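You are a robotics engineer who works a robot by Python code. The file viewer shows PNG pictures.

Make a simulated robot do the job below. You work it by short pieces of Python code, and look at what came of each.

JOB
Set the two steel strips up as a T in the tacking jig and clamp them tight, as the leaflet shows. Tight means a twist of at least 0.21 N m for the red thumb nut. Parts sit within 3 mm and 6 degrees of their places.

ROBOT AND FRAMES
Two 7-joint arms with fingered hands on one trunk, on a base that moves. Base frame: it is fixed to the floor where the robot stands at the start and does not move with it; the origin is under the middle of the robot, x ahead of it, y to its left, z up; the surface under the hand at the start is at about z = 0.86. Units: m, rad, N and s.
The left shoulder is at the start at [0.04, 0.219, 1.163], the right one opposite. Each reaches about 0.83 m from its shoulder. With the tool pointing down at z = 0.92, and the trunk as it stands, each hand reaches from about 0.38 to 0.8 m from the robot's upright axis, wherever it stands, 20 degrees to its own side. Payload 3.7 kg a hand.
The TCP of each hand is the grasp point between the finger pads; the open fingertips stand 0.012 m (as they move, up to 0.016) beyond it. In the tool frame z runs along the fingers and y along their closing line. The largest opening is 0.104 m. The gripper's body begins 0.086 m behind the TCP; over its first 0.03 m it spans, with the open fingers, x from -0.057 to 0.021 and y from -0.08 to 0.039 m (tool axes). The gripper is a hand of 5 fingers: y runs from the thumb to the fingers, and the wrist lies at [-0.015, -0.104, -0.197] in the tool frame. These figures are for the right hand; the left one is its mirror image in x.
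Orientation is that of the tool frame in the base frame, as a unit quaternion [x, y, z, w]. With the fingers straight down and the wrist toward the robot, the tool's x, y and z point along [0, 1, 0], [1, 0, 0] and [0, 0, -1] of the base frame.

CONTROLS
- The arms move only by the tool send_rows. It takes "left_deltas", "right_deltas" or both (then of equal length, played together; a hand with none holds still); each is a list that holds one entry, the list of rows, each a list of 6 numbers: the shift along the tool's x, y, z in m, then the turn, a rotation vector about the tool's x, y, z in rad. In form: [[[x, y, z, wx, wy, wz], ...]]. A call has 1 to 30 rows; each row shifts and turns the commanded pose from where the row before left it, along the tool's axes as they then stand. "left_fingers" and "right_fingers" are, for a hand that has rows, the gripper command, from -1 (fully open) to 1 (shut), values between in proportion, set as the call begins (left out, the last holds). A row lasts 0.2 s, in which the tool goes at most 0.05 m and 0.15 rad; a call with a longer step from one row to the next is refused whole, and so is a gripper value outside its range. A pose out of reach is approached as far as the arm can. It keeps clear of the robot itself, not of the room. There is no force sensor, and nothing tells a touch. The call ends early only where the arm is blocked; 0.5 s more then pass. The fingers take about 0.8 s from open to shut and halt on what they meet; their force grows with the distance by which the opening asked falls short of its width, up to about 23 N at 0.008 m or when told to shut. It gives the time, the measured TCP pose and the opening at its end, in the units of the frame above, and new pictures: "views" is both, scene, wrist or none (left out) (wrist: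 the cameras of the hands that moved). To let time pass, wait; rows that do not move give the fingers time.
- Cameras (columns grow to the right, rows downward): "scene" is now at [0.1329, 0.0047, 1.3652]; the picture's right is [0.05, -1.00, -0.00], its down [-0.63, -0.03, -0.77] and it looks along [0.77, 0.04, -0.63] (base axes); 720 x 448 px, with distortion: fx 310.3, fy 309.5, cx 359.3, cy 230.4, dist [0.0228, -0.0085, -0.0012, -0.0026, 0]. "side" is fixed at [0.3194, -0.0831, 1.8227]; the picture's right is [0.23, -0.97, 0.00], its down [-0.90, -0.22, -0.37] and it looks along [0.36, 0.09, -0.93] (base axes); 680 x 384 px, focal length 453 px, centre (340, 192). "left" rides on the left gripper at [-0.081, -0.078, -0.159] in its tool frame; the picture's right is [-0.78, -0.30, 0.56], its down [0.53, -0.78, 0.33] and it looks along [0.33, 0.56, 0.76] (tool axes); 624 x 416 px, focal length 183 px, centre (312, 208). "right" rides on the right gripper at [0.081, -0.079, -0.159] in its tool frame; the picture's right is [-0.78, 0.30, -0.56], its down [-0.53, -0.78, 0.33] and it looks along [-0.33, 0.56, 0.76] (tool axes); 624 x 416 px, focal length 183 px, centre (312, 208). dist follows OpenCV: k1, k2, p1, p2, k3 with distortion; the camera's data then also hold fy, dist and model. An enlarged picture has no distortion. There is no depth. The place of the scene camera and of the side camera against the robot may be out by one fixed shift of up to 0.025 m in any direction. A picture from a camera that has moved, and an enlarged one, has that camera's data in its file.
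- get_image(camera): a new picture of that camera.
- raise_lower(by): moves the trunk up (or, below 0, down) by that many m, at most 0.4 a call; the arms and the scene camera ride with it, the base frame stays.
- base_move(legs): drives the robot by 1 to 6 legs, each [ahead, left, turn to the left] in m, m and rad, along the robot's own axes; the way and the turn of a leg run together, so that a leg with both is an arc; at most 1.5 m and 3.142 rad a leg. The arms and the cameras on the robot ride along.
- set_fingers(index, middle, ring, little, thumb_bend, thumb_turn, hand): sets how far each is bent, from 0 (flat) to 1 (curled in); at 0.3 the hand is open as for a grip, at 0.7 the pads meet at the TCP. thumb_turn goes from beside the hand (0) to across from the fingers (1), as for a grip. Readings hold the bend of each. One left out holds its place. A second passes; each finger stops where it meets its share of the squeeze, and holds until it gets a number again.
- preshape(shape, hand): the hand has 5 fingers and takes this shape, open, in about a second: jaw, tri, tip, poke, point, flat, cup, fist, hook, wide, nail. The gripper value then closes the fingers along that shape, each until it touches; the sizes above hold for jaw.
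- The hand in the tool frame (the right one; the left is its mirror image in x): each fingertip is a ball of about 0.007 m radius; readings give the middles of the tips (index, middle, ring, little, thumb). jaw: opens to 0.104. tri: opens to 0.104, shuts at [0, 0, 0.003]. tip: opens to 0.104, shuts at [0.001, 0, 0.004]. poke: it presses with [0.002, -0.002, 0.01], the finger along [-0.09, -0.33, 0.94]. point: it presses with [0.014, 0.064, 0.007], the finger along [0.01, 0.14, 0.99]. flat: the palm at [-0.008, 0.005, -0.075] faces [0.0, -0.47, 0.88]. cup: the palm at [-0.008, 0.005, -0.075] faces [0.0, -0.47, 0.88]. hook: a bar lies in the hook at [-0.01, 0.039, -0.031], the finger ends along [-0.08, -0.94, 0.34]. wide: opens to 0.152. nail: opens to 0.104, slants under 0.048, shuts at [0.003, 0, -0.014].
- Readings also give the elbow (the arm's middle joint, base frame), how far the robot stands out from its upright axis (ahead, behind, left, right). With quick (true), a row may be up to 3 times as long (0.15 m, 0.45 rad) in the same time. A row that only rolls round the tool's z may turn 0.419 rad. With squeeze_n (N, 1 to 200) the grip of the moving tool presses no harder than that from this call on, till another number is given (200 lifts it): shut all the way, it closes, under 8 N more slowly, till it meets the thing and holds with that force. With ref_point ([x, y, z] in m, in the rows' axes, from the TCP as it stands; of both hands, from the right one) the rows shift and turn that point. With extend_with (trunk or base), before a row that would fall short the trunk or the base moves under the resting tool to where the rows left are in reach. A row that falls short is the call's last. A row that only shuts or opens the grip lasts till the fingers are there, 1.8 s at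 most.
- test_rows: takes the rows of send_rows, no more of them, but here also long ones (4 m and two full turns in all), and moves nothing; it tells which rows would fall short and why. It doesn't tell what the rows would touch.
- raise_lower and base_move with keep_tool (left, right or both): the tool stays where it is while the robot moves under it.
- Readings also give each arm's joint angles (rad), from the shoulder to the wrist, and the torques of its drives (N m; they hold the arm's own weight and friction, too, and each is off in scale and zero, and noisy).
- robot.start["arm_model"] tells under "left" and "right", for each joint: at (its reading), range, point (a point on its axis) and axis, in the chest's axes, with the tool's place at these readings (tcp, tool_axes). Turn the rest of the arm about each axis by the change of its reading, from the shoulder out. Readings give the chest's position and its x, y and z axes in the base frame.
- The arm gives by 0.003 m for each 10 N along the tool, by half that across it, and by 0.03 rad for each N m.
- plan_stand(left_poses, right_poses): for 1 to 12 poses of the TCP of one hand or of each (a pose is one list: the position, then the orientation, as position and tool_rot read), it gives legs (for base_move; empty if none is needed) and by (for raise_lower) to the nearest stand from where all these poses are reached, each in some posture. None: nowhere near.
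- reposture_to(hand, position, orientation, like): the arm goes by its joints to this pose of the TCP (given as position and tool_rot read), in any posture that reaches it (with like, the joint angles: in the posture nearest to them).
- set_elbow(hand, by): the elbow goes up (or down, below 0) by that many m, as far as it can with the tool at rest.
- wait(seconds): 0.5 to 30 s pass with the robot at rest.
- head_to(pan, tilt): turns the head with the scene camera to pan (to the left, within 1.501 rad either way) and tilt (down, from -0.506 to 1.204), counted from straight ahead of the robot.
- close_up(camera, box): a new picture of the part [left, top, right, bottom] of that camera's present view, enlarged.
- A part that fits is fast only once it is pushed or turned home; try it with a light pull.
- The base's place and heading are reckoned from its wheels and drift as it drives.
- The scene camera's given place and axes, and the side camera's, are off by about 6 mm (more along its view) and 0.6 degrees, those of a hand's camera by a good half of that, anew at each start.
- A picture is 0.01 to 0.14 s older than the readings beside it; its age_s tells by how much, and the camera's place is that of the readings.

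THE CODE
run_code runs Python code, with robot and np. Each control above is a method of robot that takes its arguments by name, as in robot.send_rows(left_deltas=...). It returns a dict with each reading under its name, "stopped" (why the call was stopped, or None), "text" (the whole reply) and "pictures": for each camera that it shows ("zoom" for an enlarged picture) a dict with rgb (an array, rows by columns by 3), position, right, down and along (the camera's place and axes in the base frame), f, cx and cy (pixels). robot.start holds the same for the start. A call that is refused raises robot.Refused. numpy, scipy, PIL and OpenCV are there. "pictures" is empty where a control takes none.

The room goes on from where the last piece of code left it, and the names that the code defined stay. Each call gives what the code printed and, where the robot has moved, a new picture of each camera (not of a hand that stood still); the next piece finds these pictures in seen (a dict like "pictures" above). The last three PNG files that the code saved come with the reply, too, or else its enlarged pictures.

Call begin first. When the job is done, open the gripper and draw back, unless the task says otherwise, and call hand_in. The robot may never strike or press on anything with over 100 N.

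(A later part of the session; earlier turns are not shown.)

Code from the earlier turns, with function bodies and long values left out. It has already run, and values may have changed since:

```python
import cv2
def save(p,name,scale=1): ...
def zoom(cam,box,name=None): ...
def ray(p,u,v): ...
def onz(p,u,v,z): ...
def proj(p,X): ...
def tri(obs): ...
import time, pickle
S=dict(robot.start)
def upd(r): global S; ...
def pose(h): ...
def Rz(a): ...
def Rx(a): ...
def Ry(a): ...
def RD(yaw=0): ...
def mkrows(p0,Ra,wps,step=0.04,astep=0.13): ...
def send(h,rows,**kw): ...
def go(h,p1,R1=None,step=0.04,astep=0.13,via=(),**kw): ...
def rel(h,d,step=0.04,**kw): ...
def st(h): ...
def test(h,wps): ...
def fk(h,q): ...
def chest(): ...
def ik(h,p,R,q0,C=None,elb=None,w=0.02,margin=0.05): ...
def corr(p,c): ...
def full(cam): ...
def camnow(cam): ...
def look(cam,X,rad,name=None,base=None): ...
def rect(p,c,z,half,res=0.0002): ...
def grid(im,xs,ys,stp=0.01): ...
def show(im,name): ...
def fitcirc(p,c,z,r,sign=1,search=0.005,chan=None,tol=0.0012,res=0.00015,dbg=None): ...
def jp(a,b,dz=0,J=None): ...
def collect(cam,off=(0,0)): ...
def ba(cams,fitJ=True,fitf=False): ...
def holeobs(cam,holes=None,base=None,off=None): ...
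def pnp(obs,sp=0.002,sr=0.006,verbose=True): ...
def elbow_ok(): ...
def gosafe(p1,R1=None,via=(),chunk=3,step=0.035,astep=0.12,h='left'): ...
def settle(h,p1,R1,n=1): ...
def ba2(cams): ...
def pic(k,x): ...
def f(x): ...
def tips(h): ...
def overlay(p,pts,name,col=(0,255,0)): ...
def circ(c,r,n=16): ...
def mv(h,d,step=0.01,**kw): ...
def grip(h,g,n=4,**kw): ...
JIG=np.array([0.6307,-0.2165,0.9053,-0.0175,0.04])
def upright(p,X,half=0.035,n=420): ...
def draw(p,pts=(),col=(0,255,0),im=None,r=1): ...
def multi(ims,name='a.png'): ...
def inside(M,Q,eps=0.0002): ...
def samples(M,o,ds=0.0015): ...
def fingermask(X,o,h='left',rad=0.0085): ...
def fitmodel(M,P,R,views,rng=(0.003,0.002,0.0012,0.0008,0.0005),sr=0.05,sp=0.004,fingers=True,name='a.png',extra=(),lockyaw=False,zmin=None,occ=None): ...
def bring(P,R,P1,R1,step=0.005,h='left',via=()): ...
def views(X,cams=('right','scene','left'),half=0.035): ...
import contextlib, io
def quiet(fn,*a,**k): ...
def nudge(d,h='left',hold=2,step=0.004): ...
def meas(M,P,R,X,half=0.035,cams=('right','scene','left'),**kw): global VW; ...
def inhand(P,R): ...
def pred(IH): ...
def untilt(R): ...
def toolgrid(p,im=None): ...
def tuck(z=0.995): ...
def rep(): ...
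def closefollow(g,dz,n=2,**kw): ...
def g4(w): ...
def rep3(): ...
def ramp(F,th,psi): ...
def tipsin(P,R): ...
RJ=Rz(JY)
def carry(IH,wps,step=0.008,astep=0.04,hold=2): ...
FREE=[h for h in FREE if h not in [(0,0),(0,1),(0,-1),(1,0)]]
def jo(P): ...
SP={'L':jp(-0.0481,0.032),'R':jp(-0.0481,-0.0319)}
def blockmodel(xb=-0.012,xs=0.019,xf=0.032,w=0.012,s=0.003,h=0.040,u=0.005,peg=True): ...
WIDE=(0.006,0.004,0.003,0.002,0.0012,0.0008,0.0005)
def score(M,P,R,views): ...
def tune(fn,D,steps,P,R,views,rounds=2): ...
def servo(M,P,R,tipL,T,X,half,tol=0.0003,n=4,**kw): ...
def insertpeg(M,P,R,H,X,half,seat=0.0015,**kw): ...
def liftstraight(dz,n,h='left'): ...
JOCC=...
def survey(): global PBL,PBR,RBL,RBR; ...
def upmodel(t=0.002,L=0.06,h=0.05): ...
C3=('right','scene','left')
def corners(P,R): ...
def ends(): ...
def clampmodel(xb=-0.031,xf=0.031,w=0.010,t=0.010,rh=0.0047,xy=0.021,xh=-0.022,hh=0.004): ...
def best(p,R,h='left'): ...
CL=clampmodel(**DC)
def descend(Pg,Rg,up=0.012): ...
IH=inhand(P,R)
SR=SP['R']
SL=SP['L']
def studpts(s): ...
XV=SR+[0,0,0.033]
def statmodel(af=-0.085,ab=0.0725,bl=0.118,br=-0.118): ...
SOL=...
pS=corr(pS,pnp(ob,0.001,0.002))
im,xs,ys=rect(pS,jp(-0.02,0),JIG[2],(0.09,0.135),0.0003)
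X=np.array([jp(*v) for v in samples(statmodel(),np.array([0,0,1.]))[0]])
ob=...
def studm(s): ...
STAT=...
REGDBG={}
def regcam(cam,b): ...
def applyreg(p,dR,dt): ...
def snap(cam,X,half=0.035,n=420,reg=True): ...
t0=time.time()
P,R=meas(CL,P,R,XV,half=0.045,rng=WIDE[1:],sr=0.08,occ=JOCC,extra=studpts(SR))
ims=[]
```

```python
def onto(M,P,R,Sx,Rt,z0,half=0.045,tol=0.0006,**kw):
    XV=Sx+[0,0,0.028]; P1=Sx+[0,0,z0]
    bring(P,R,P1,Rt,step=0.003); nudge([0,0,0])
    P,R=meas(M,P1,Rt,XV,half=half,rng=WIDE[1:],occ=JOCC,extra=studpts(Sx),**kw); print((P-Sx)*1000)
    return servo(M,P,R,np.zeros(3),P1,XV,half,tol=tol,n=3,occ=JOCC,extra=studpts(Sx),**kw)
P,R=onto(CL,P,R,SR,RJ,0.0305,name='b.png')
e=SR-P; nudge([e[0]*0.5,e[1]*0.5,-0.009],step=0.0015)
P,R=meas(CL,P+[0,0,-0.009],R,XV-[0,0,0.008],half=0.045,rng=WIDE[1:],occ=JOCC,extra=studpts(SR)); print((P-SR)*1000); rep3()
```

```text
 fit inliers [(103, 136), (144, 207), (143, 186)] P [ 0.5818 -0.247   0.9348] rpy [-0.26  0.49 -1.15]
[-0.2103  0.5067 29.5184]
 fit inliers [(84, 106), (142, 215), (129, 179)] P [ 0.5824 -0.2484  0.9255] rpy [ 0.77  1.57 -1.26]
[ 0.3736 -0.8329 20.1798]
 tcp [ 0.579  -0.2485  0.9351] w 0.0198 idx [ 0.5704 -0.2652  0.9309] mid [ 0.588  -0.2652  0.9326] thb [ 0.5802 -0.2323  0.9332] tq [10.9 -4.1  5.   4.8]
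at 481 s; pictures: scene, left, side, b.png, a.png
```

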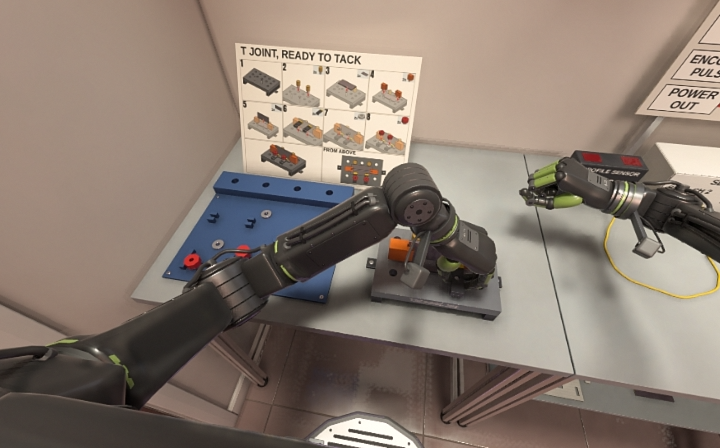

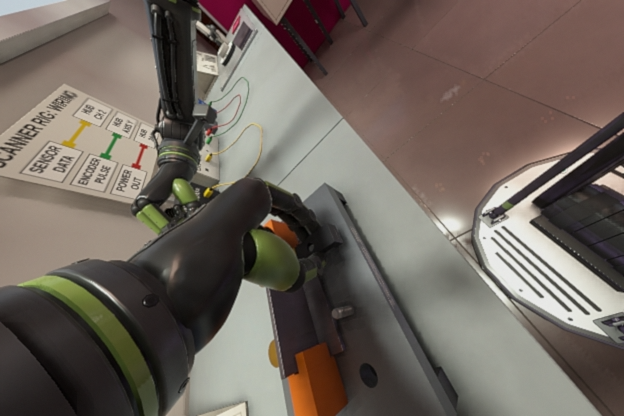

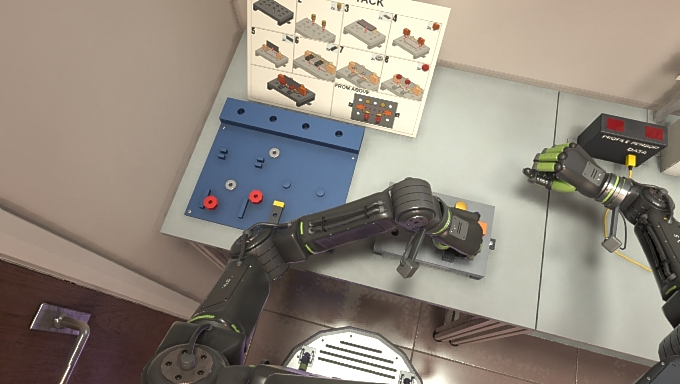

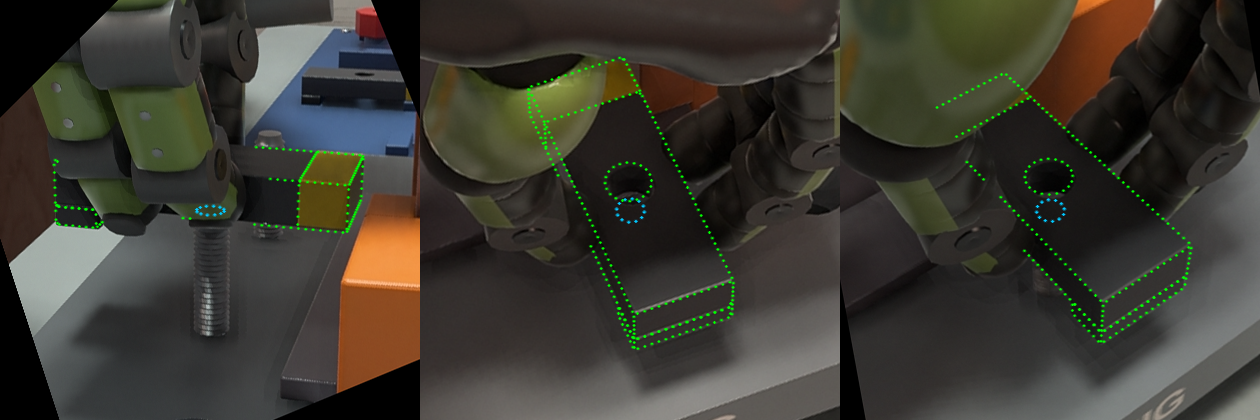

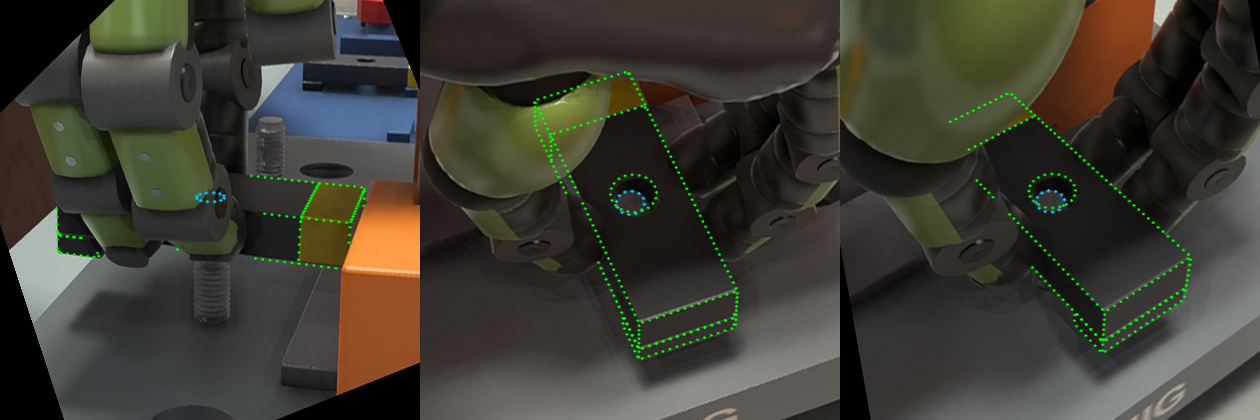

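```python
bring(P,R,SR+[0,0,0.011],RJ,step=0.002); nudge([0,0,0])
P,R=meas(CL,SR+[0,0,0.011],RJ,SR+[0,0,0.018],half=0.045,rng=WIDE[1:],occ=JOCC,name=None); print((P-SR)*1000)
bring(P,R,SR+[0,0,0.003],RJ,step=0.0015); nudge([0,0,0])
P,R=meas(CL,SR+[0,0,0.004],RJ,SR+[0,0,0.014],half=0.045,rng=WIDE[1:],occ=JOCC,name='b.png'); print((P-SR)*1000); rep3()
if P[2]-SR[2]<0.007:
    grip('left',g4(0.024),3,squeeze_n=5); grip('left',g4(0.036),3); mv('left',[0,0,0.045],step=0.01)
    PCR,RCR=meas(CL,SR+[0,0,0.004],RJ,SR+[0,0,0.014],half=0.045,rng=WIDE[1:],occ=JOCC); print((PCR-SR)*1000)
```

```text
fit inliers [(74, 83), (129, 207), (128, 177)] P [ 0.5824 -0.2473  0.9167] rpy [-0.15 -0.42 -1.31]
[ 0.3789  0.2996 11.4044]
 fit inliers [(68, 91), (154, 205), (123, 175)] P [ 0.5824 -0.2469  0.9099] rpy [ 0.29 -0.32 -0.78]
[0.3394 0.6136 4.5894]
 tcp [ 0.5797 -0.2462  0.9201] w 0.0196 idx [ 0.5708 -0.2627  0.9159] mid [ 0.5869 -0.2627  0.9174] thb [ 0.5808 -0.2301  0.918 ] tq [ 8.8 -3.8  3.6  3.9]
 fit inliers [(146, 189), (187, 236), (156, 207)] P [ 0.5824 -0.247   0.91  ] rpy [ 0.27 -0.31 -1.14]
[0.3671 0.53   4.7303]
at 489 s; pictures: scene, left, side, b.png, a.png
```

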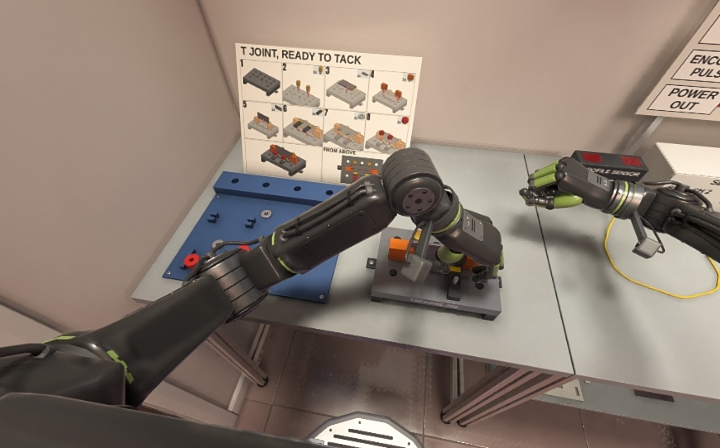

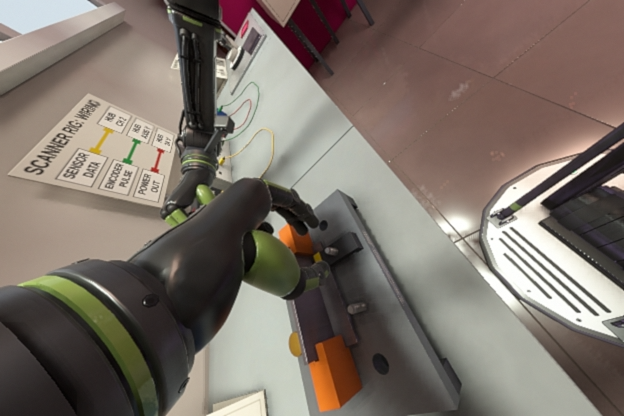

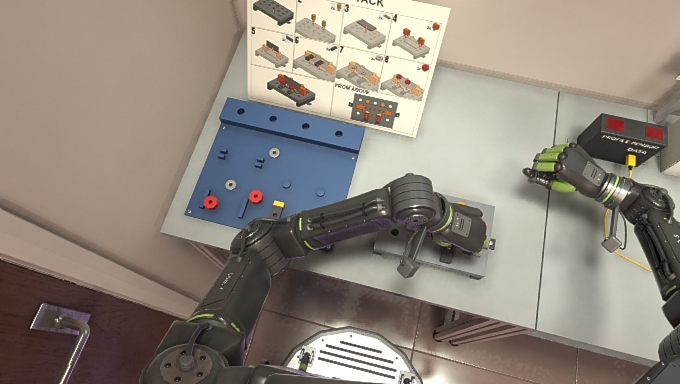

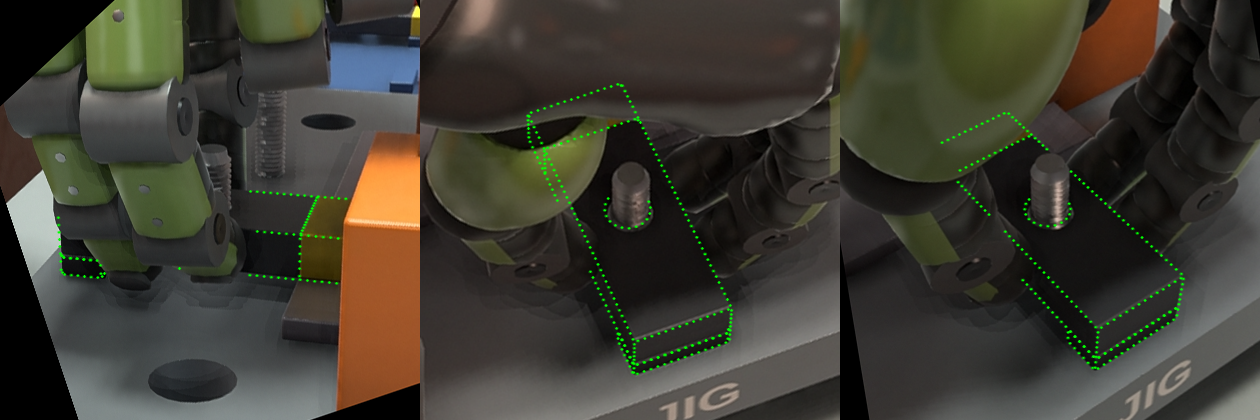

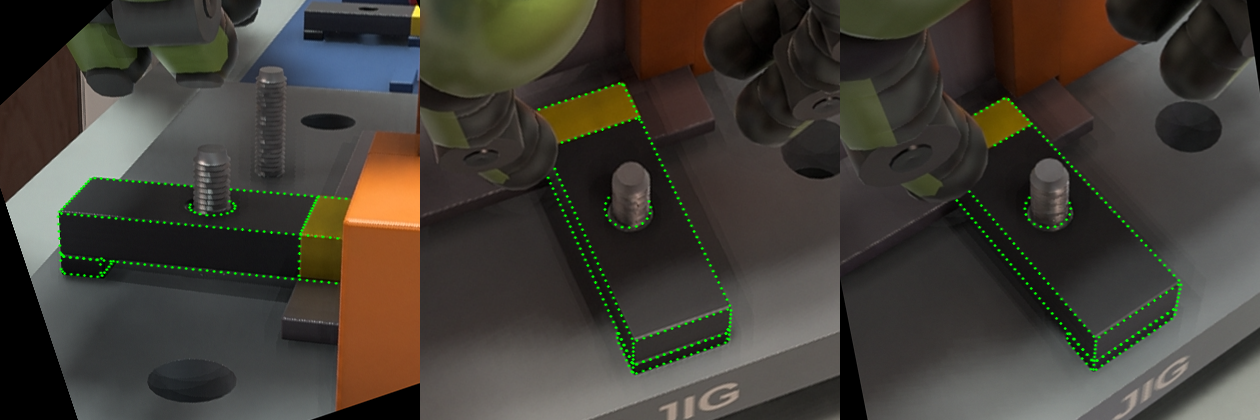

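```python
JOCC.append(('box',-0.079,-0.017,-0.043,-0.021,0.0047,0.0147))
STAT+=[('box',-0.0788,-0.0168,-0.0424,-0.0204,0.0047,0.0147)]
Rg=Ry(-7)@RD(-91)
print(gosafe([0.585,-0.06,0.965],Rg,chunk=3)); st('left'); tuck(0.965); st('left')
print(gosafe([0.577,0.04,0.925],Rg,chunk=2,step=0.025)); st('left'); tuck(0.95); st('left')
print(gosafe([0.574,0.085,0.912],Rg,chunk=1,step=0.025)); st('left'); tuck(0.945); st('left')
print(gosafe([0.5735,0.1245,0.905],Rg,chunk=1,step=0.02)); nudge([0,0,0]); st('left')
Q=np.array([0.5775,0.125,0.8705]); VW=[snap(c,Q+[0,0,0.005],0.045,420,reg=False) for c in ('scene','left')]
P,R=fitmodel(CL,Q,RJ,VW,sr=0.01,extra=tips('left')[[0,1,4]])
```

```text
True
left p [ 0.5853 -0.0593  0.9668] rpy [  7.22  -0.06 -90.92] w 0.0374 q [ 0.66  0.58 -0.66  2.05  1.26 -1.5  -0.61] elb [0.4111, 0.2463, 1.0288] t 491.2
left p [ 0.5848 -0.0599  0.9649] rpy [  7.11   0.29 -91.02] w 0.0374 q [ 0.47  0.24 -0.31  2.05  1.02 -1.88 -0.78] elb [0.3876, 0.1546, 0.964] t 492.4
elbow out [0.3356, 0.2535, 0.9874]
False
left p [0.5766 0.0385 0.927 ] rpy [  6.65   0.17 -91.02] w 0.0374 q [ 0.33  0.59 -0.24  2.02  1.26 -1.67 -0.95] elb [0.3356, 0.2535, 0.9874] t 495.3
left p [0.5772 0.0374 0.9262] rpy [  6.77   0.06 -91.03] w 0.0374 q [ 0.3   0.35 -0.04  2.02  1.1  -1.91 -1.06] elb [0.3334, 0.1924, 0.953] t 496.2
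True
left p [0.574  0.086  0.9105] rpy [  7.11   0.19 -91.14] w 0.0374 q [ 0.23  0.52 -0.02  1.97  1.23 -1.79 -1.14] elb [0.3118, 0.2444, 0.9672] t 497.5
left p [0.5746 0.0856 0.9092] rpy [  7.11   0.18 -91.02] w 0.0374 q [ 0.23  0.38  0.09  1.97  1.12 -1.93 -1.21] elb [0.3146, 0.2033, 0.9513] t 498.3
elbow out [0.3047, 0.2503, 0.9707]
False
left p [0.574  0.1259 0.9063] rpy [  7.11   0.17 -90.91] w 0.0374 q [ 0.2   0.54  0.09  1.91  1.25 -1.84 -1.25] elb [0.3047, 0.2503, 0.9707] t 500.3
 fit inliers [(112, 173), (168, 225)] P [0.5778 0.1248 0.871 ] rpy [ 0.01 -0.62 -0.93]
at 500 s; pictures: scene, left, side, a.png
```

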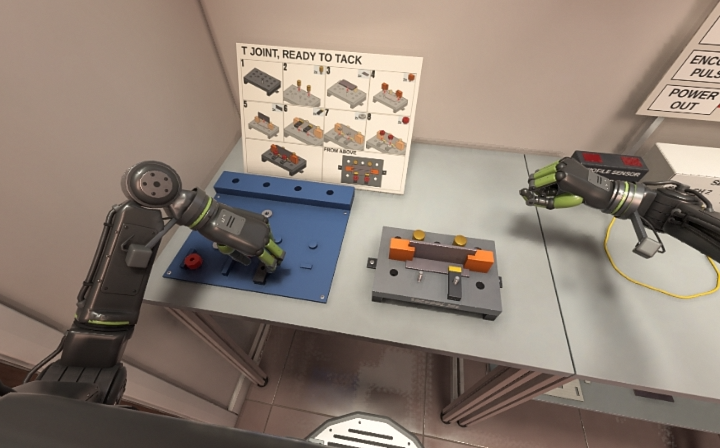

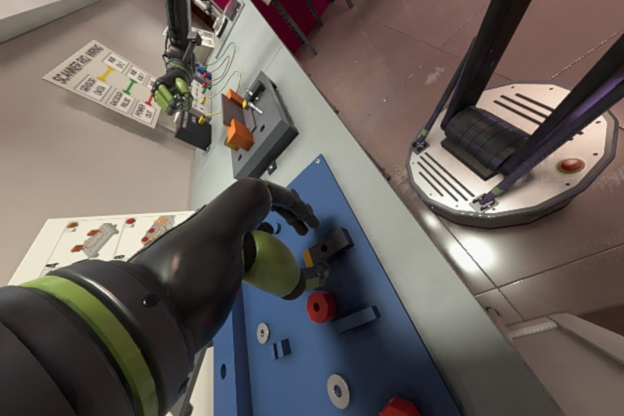

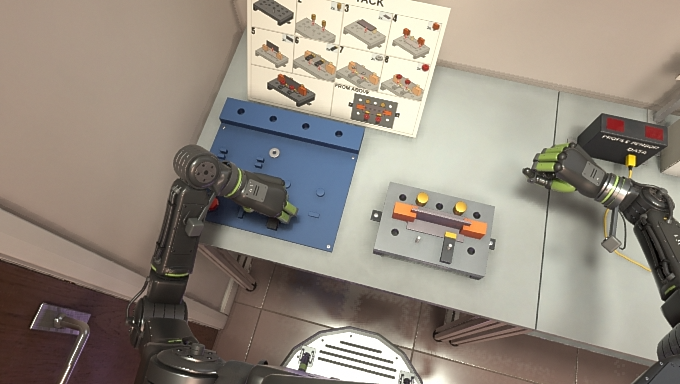

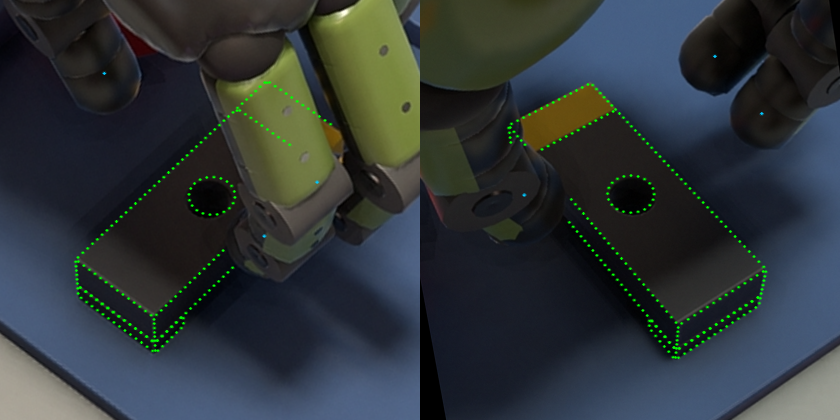

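```python
tuck(0.955); st('left')
descend(np.array([0.574,0.1252,0.8800]),Rg,up=0.01); st('left')
for w,f_ in ((0.025,5),(0.020,6),(0.0155,13)): grip('left',g4(w),3,squeeze_n=f_)
rep3(); nudge([0,0,0.015],step=0.003,hold=3); rep3(); st('left')
Q=P+[0,0,0.015]; VW=[snap(c,Q+[0,0,0.005],0.045,420,reg=False) for c in ('scene','left')]
P,R=fitmodel(CL,Q,R,VW[:2],sr=0.08,rng=WIDE[1:],name='b.png'); print(tipsin(P,R).round(1))
if S['left_grip_width']>0.016 and P[2]>0.88:
    IH=inhand(P,R)
    carry(IH,[([0.578,0.085,0.90],RJ),([0.577,0.02,0.92],RJ)],step=0.012,hold=0); st('left')
    carry(IH,[([0.577,-0.05,0.95],RJ),(SL+[-0.004,0.02,0.046],RJ),(SL+[0,0,0.044],RJ),(SL+[0,0,0.038],RJ)],step=0.018); st('left')
    XV=SL+[0,0,0.033]
    P,R=pred(IH); P,R=meas(CL,P,R,XV,half=0.045,rng=WIDE,sr=0.08,occ=JOCC,extra=studpts(SL)); print((P-SL)*1000,tipsin(P,R).round(1))
```

```text
left p [0.575  0.1256 0.9055] rpy [  7.11   0.17 -90.91] w 0.0374 q [ 0.22  0.45  0.16  1.91  1.18 -1.93 -1.29] elb [0.3095, 0.2207, 0.9594] t 501.0
 tcp [0.5744 0.1245 0.8813] w 0.0374 idx [0.5665 0.0997 0.8758] mid [0.5824 0.0989 0.8783] thb [0.5747 0.1499 0.8799] tq [6.  5.6 4.2 4.5]
left p [0.5744 0.1245 0.8813] rpy [  7.11   0.17 -90.91] w 0.0374 q [ 0.16  0.6   0.02  1.87  1.27 -1.72 -1.29] elb [0.2892, 0.2626, 0.9772] t 504.3
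 tcp [0.5745 0.1246 0.8813] w 0.02 idx [0.566  0.1063 0.8761] mid [0.5828 0.1068 0.8781] thb [0.5745 0.1384 0.8786] tq [6.2 6.  4.  4.5]
 tcp [0.5746 0.1246 0.8948] w 0.0187 idx [0.5659 0.1065 0.8902] mid [0.5837 0.1078 0.8917] thb [0.5746 0.1397 0.8919] tq [6.7 6.1 4.7 4.3]
left p [0.5746 0.1246 0.8948] rpy [  7.11   0.17 -90.91] w 0.0187 q [ 0.18  0.66 -0.02  1.89  1.33 -1.69 -1.23] elb [0.293, 0.2783, 0.9878] t 510.2
 fit inliers [(99, 160), (137, 178)] P [0.5784 0.1237 0.8854] rpy [0.09 1.4  0.29]
[[-12.7 -17.1   4.5]
 [  5.  -15.9   6.5]
 [ -3.9  16.1   6.4]]
left p [0.5719 0.0205 0.9285] rpy [  8.27  -0.38 -92.67] w 0.0193 q [ 0.32  0.51 -0.22  2.06  1.21 -1.71 -0.96] elb [0.3336, 0.2359, 0.973] t 513.0
left p [ 0.5812 -0.1827  0.9526] rpy [  8.6    0.38 -92.04] w 0.0188 q [ 0.7   0.24 -0.83  1.93  0.97 -1.51 -0.49] elb [0.4449, 0.1435, 1.0023] t 516.9
 fit inliers [(105, 136), (170, 215), (124, 168)] P [ 0.5851 -0.1838  0.9431] rpy [ 0.36 -1.21 -1.4 ]
[ 1.9124 -0.1316 37.8081] [[-12.  -17.1   4.1]
 [  5.5 -15.7   6.5]
 [ -2.4  16.6   6.7]]
at 517 s; pictures: scene, left, side, b.png, a.png
```

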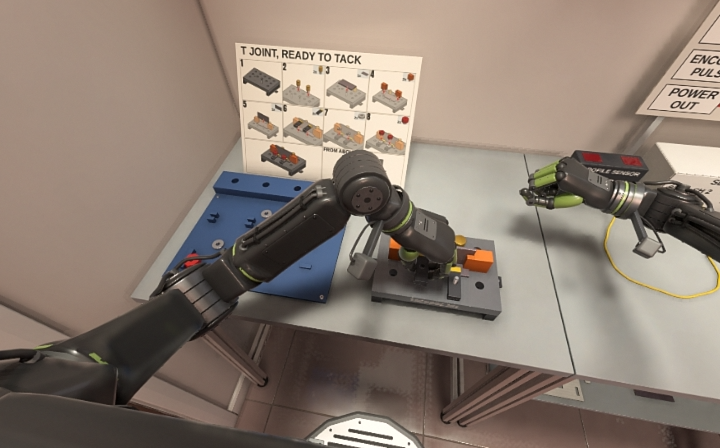

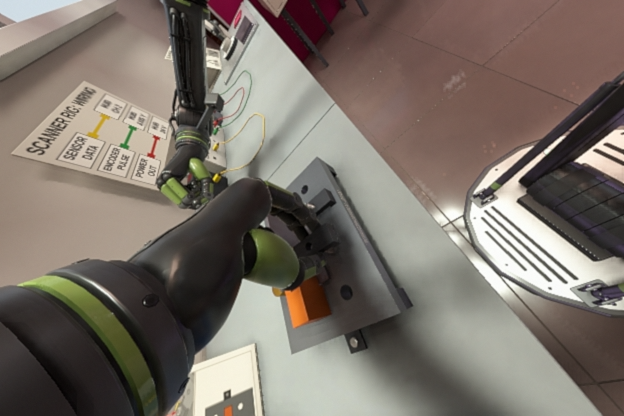

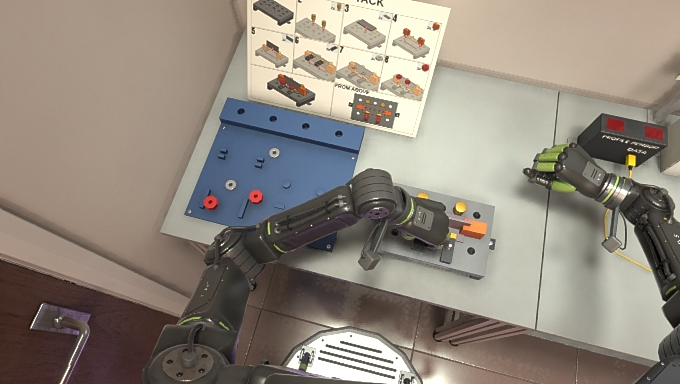

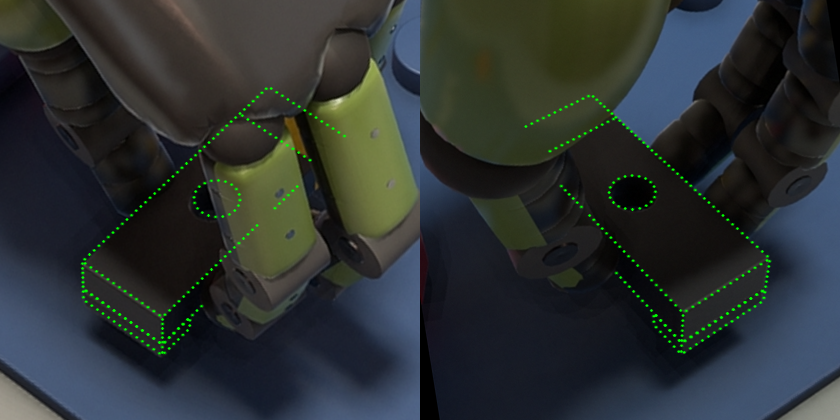

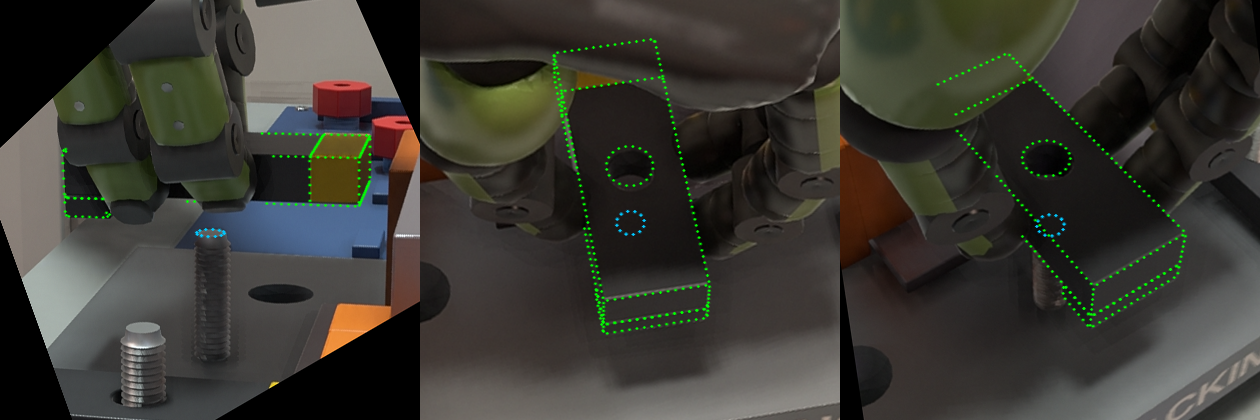

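```python
P,R=onto(CL,P,R,SL,RJ,0.0305,name=None)
e=SL-P; nudge([e[0]*0.5,e[1]*0.5,-0.009],step=0.0015)
P,R=meas(CL,P+[0,0,-0.009],R,XV-[0,0,0.008],half=0.045,rng=WIDE[1:],occ=JOCC,name='b.png'); print((P-SL)*1000)
if P[2]-SL[2]<0.025:
    bring(P,R,SL+[0,0,0.011],RJ,step=0.002); nudge([0,0,0])
    P,R=meas(CL,SL+[0,0,0.011],RJ,SL+[0,0,0.018],half=0.045,rng=WIDE[1:],occ=JOCC,name=None); print((P-SL)*1000)
    bring(P,R,SL+[0,0,0.0035],RJ,step=0.0015); nudge([0,0,0])
    P,R=meas(CL,SL+[0,0,0.004],RJ,SL+[0,0,0.014],half=0.045,rng=WIDE[1:],occ=JOCC,name='b.png'); print((P-SL)*1000); rep3()
    if P[2]-SL[2]<0.007:
        grip('left',g4(0.024),3,squeeze_n=5); grip('left',g4(0.034),3); mv('left',[0,0,0.045],step=0.01)
        PCL,RCL=meas(CL,SL+[0,0,0.004],RJ,SL+[0,0,0.014],half=0.045,rng=WIDE[1:],occ=JOCC); print((PCL-SL)*1000)
```

```text
fit inliers [(101, 139), (156, 226), (139, 179)] P [ 0.5826 -0.1837  0.9363] rpy [ 0.94 -0.08 -1.14]
[-0.6    -0.0076 31.0099]
 fit inliers [(100, 135), (153, 216), (133, 175)] P [ 0.5836 -0.1843  0.9268] rpy [ 0.93 -0.76 -0.26]
[ 0.4709 -0.6538 21.5165]
 fit inliers [(97, 118), (161, 227), (132, 175)] P [ 0.5836 -0.1831  0.917 ] rpy [ 0.2  -0.21 -0.89]
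[ 0.48    0.5713 11.6854]
 fit inliers [(76, 101), (164, 222), (124, 170)] P [ 0.5835 -0.1832  0.9098] rpy [ 0.35 -0.26  0.34]
[0.3584 0.4504 4.5256]
 tcp [ 0.5796 -0.1822  0.9194] w 0.0191 idx [ 0.57   -0.1998  0.9147] mid [ 0.5874 -0.2002  0.9184] thb [ 0.5794 -0.1668  0.9165] tq [ 8.8 -2.7  3.5  4.7]
 fit inliers [(131, 201), (200, 266), (149, 204)] P [ 0.5838 -0.183   0.9101] rpy [-0.01 -0.23 -0.17]
[0.6479 0.7081 4.754 ]
at 529 s; pictures: scene, left, side, b.png, a.png
```

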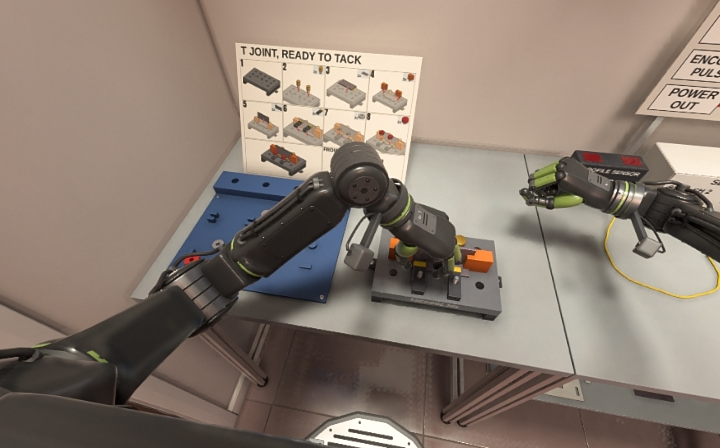

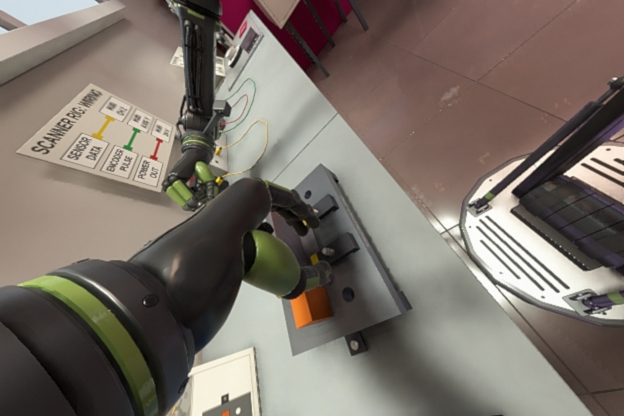

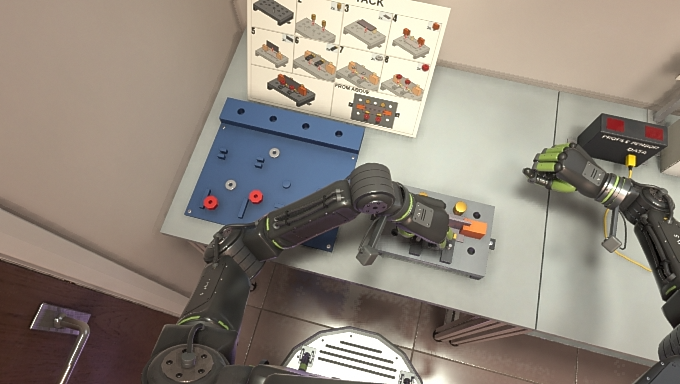

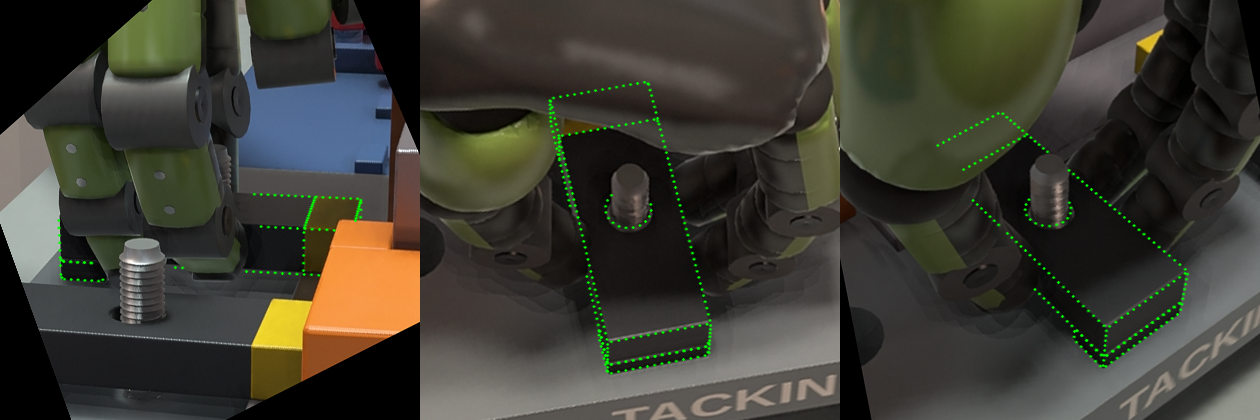

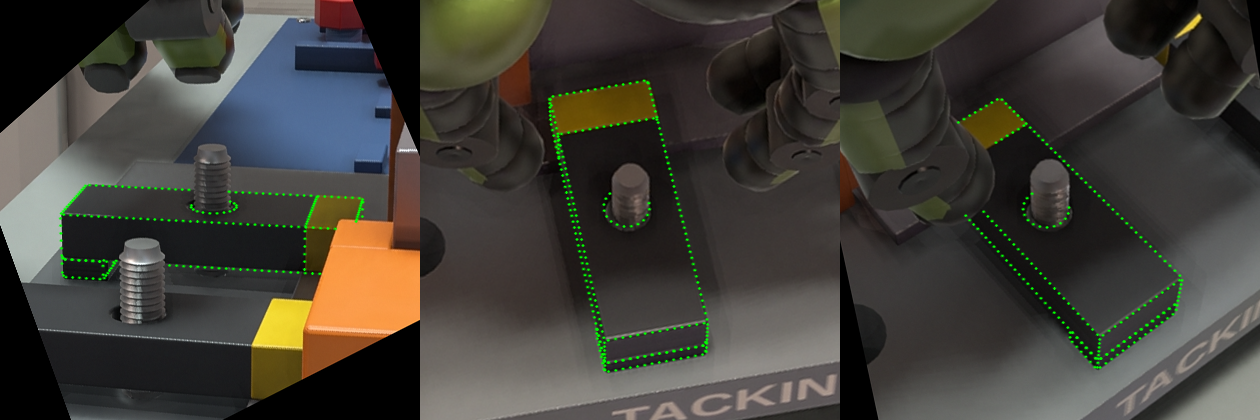

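```python
JOCC.append(('box',-0.079,-0.017,0.021,0.043,0.0047,0.0147))
STAT+=[('box',-0.0785,-0.0165,0.0217,0.0437,0.0047,0.0147)]
mv('left',[0,0,0.02],step=0.02)
gosafe([0.66,-0.06,0.995],RD(-35),chunk=3); tuck(0.99); upd(robot.preshape(shape='nail',hand='left')); grip('left',g4(0.036),4,squeeze_n=5); st('left')
gosafe([0.72,0.10,0.95],RD(20),chunk=3); tuck(0.98); st('left')
Rg=RD(45); gosafe([0.7265,0.1723,0.89],Rg,via=[([0.7265,0.168,0.92],Rg)],chunk=2,step=0.02); nudge([0,0,0]); st('left'); print(S['left_fingertips'])
def washmodel(r=0.012,rh=0.0045,t=0.004): return [('cyl',0,0,r,0,t),('cir',0,0,rh,t)]
Q=np.array([0.727,0.1725,0.866]); VW=[snap(c,Q+[0,0,0.008],0.035,420,reg=False) for c in ('left','scene','right')]
P,R=quiet(fitmodel,washmodel(),Q,np.eye(3),VW[:2],sr=0.005,name=None,lockyaw=True)
DW,P,R=tune(washmodel,dict(r=0.012,rh=0.0045,t=0.004),dict(t=0.0005,rh=0.0002),P,R,VW[:2]); WA=washmodel(**DW)
P,R=fitmodel(WA,P,np.eye(3),VW[:2],sr=0.005,lockyaw=True,extra=tips('left')[[0,4]]); show(VW[2]['rgb'],'b.png')
```

```text
left p [ 0.6592 -0.0599  0.9944] rpy [ -0.16  -0.3  -34.97] w 0.0356 q [ 0.6   0.24 -0.44  2.02  0.57 -1.75  0.12] elb [0.4202, 0.1496, 0.9859] t 536.3
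left p [0.7199 0.1004 0.952 ] rpy [-0.01  0.41 19.79] w 0.0356 q [ 0.52  0.31 -0.28  1.88  0.08 -1.76  0.6 ] elb [0.3976, 0.1749, 0.9798] t 539.4
left p [0.7278 0.1731 0.888 ] rpy [-0.11 -0.04 45.23] w 0.0356 q [ 0.45  0.29 -0.21  1.69 -0.15 -1.68  0.88] elb [0.3825, 0.1731, 0.9653] t 542.6
[[-0.0022, 0.0244, -0.013], [0.0099, -0.0039, -0.0466], [0.0251, -0.007, -0.055], [0.0357, -0.0081, -0.0619], [-0.0022, -0.0262, -0.0154]]
88.5
108.0 {'r': 0.012, 'rh': 0.0045, 't': 0.005}
108.0 {'r': 0.012, 'rh': 0.0045, 't': 0.005}
 fit inliers [(87, 94), (29, 49)] P [0.7274 0.1737 0.8648] rpy [ 0.36 -0.11 -0.  ]
at 543 s; pictures: scene, left, side, a.png, b.png
```

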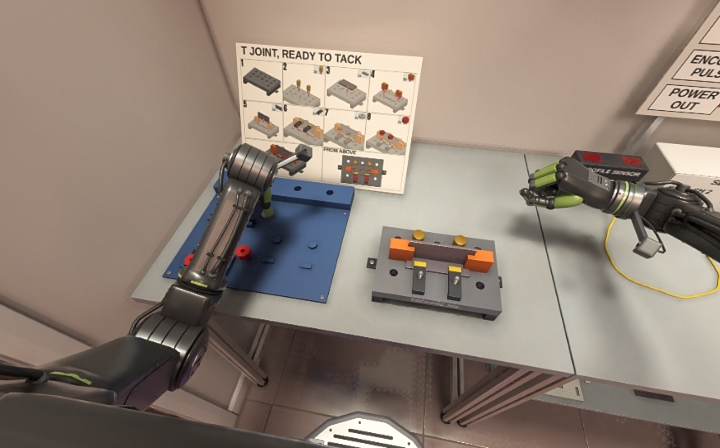

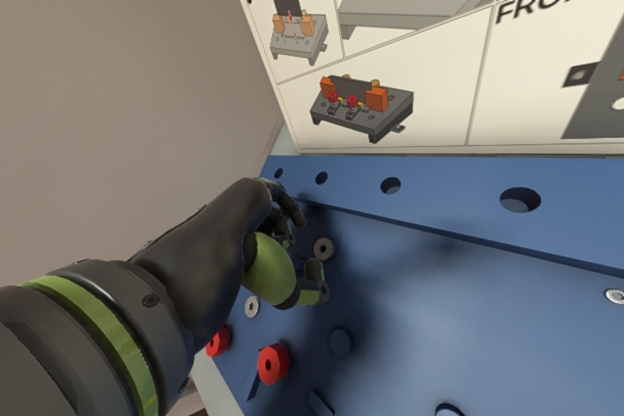

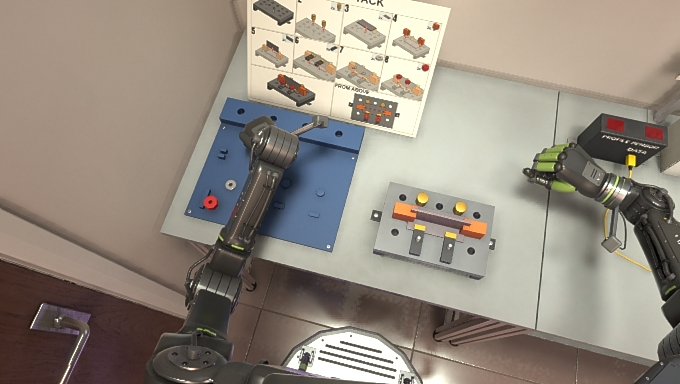

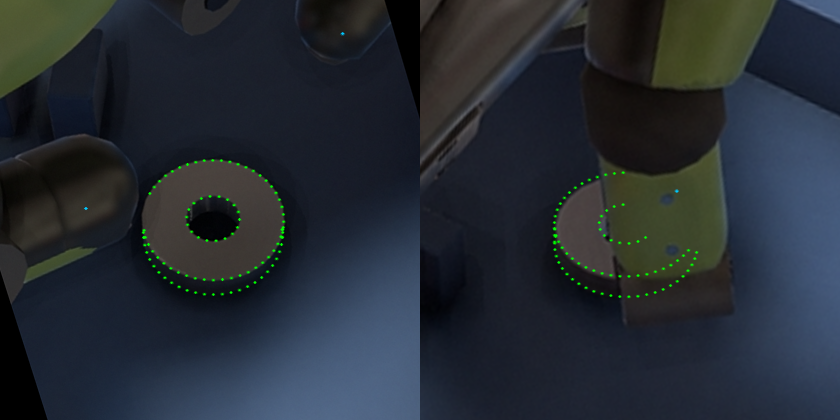

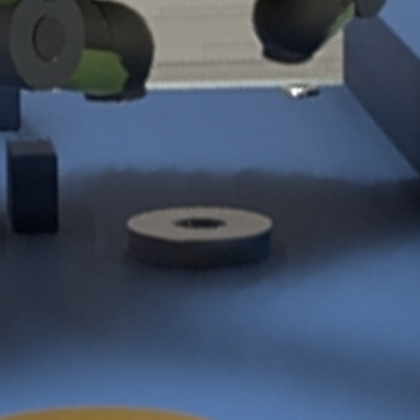

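```python
def intool(X):
    Pt,Rt=pose('left'); return Rt.T@(np.array(X)-Pt)
Cw=P.copy(); Pg=np.r_[Cw[:2],0]-Rg@[-0.003,-0.001,0]; Pg[2]=0.8645
descend(Pg,Rg,up=0.008)
for i in range(3): nudge([0,0,-0.0018]); rep()
VW=[snap(c,Cw+[0,0,0.006],0.035,420,reg=False) for c in ('left','right')]
P,R=fitmodel(WA,Cw,np.eye(3),VW[:1],sr=0.005,lockyaw=True,sp=0.002,extra=tips('left')[[0,4]]); print(intool(P)*1000); show(VW[1]['rgb'],'b.png')
```

```text
tcp [0.7259 0.1761 0.8631] w 0.0356 idx [0.7446 0.1919 0.8761] mid [0.716  0.1803 0.9097] thb [0.709  0.156  0.8785] tq [10.1  2.5  2.6  5.4]
 tcp [0.7255 0.1752 0.8631] w 0.0356 idx [0.7442 0.191  0.8761] thb [0.7086 0.1551 0.8785] tq [10.2  2.1  2.5  5.6 -0.4  0.4  0. ]
 tcp [0.7253 0.175  0.8614] w 0.0356 idx [0.744  0.1908 0.8744] thb [0.7084 0.1549 0.8768] tq [ 9.9  2.8  2.5  5.5 -0.5  0.4  0. ]
 tcp [0.7268 0.1765 0.8595] w 0.0354 idx [0.7466 0.1929 0.8739] thb [0.7099 0.1564 0.8749] tq [ 9.4  2.   2.4  5.2 -0.3  0.3  0. ]
 fit inliers [(79, 86)] P [0.7257 0.1714 0.8661] rpy [0.16 0.18 0.  ]
[-2.8889 -4.3887 -6.5682]
at 548 s; pictures: scene, left, side, a.png, b.png
```

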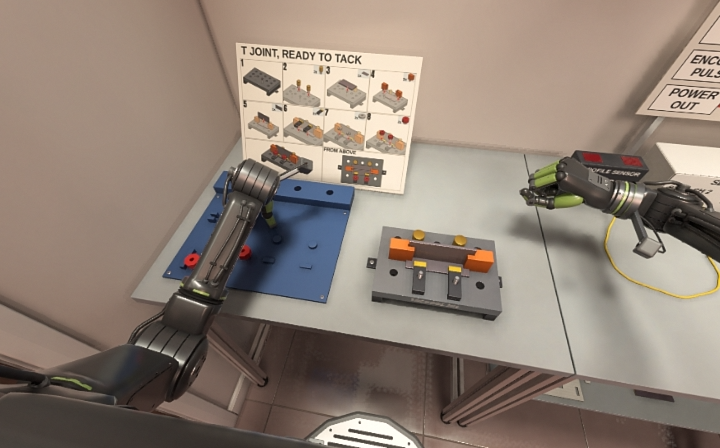

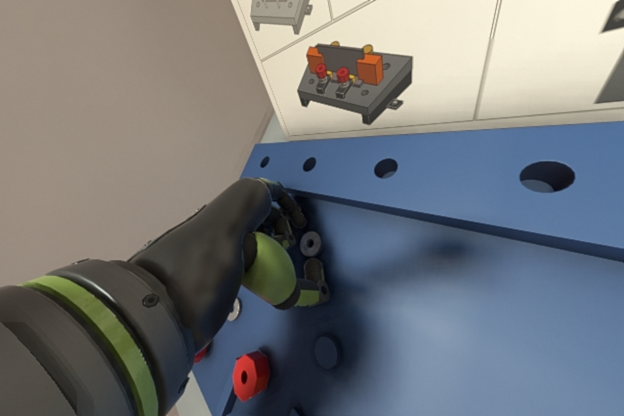

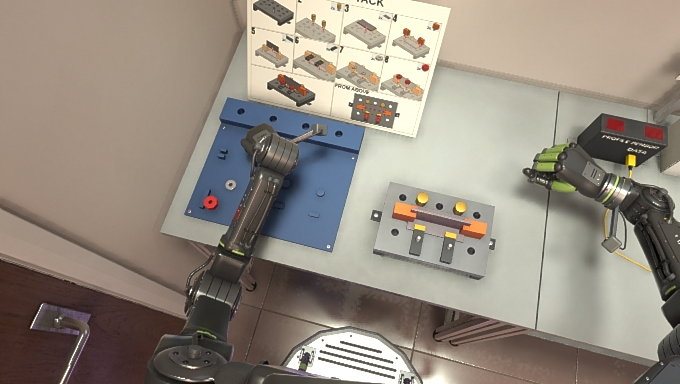

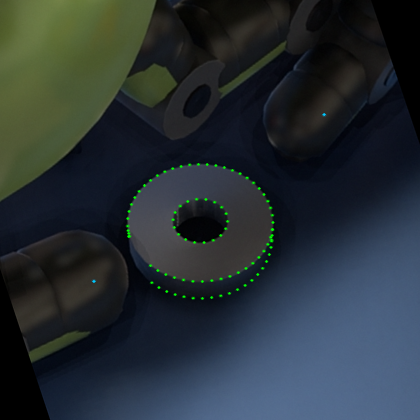

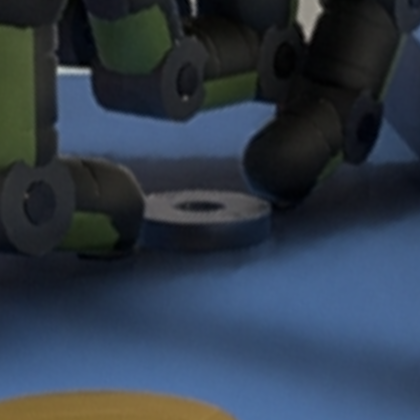

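```python
Pt,Rt=pose('left'); nudge(Rt@[0,-0.0025,0]); nudge([0,0,-0.0012]); rep()
grip('left',1.0,6,squeeze_n=5); rep()
VW=[snap(c,Cw+[0,0,0.006],0.035,420,reg=False) for c in ('left','right')]; ims=[v['rgb'] for v in VW]
send('left',[[0,0,-0.008,0,0,0],[0,0,-0.006,0,0,0]]+[[0.]*6]*3); rep()
VW=[snap(c,Cw+[0,0,0.012],0.035,420,reg=False) for c in ('left','right')]; multi(ims+[v['rgb'] for v in VW])
```

```text
tcp [0.7237 0.1739 0.8584] w 0.0359 idx [0.7429 0.1902 0.8723] thb [0.7068 0.1537 0.8737] tq [ 8.7  2.6  2.1  4.8 -0.2  0.1 -0. ]
 tcp [0.7233 0.1738 0.8587] w 0.0174 idx [0.7365 0.1821 0.8724] thb [0.7124 0.1589 0.8737] tq [ 9.   2.3  2.3  4.8 -0.2  0.3  0. ]
 tcp [0.724  0.1743 0.8717] w 0.0171 idx [0.7372 0.1826 0.8854] thb [0.7138 0.1602 0.8858] tq [ 9.8  2.8  2.6  5.5 -0.5  0.4  0.1]
at 553 s; pictures: scene, left, side, a.png
```

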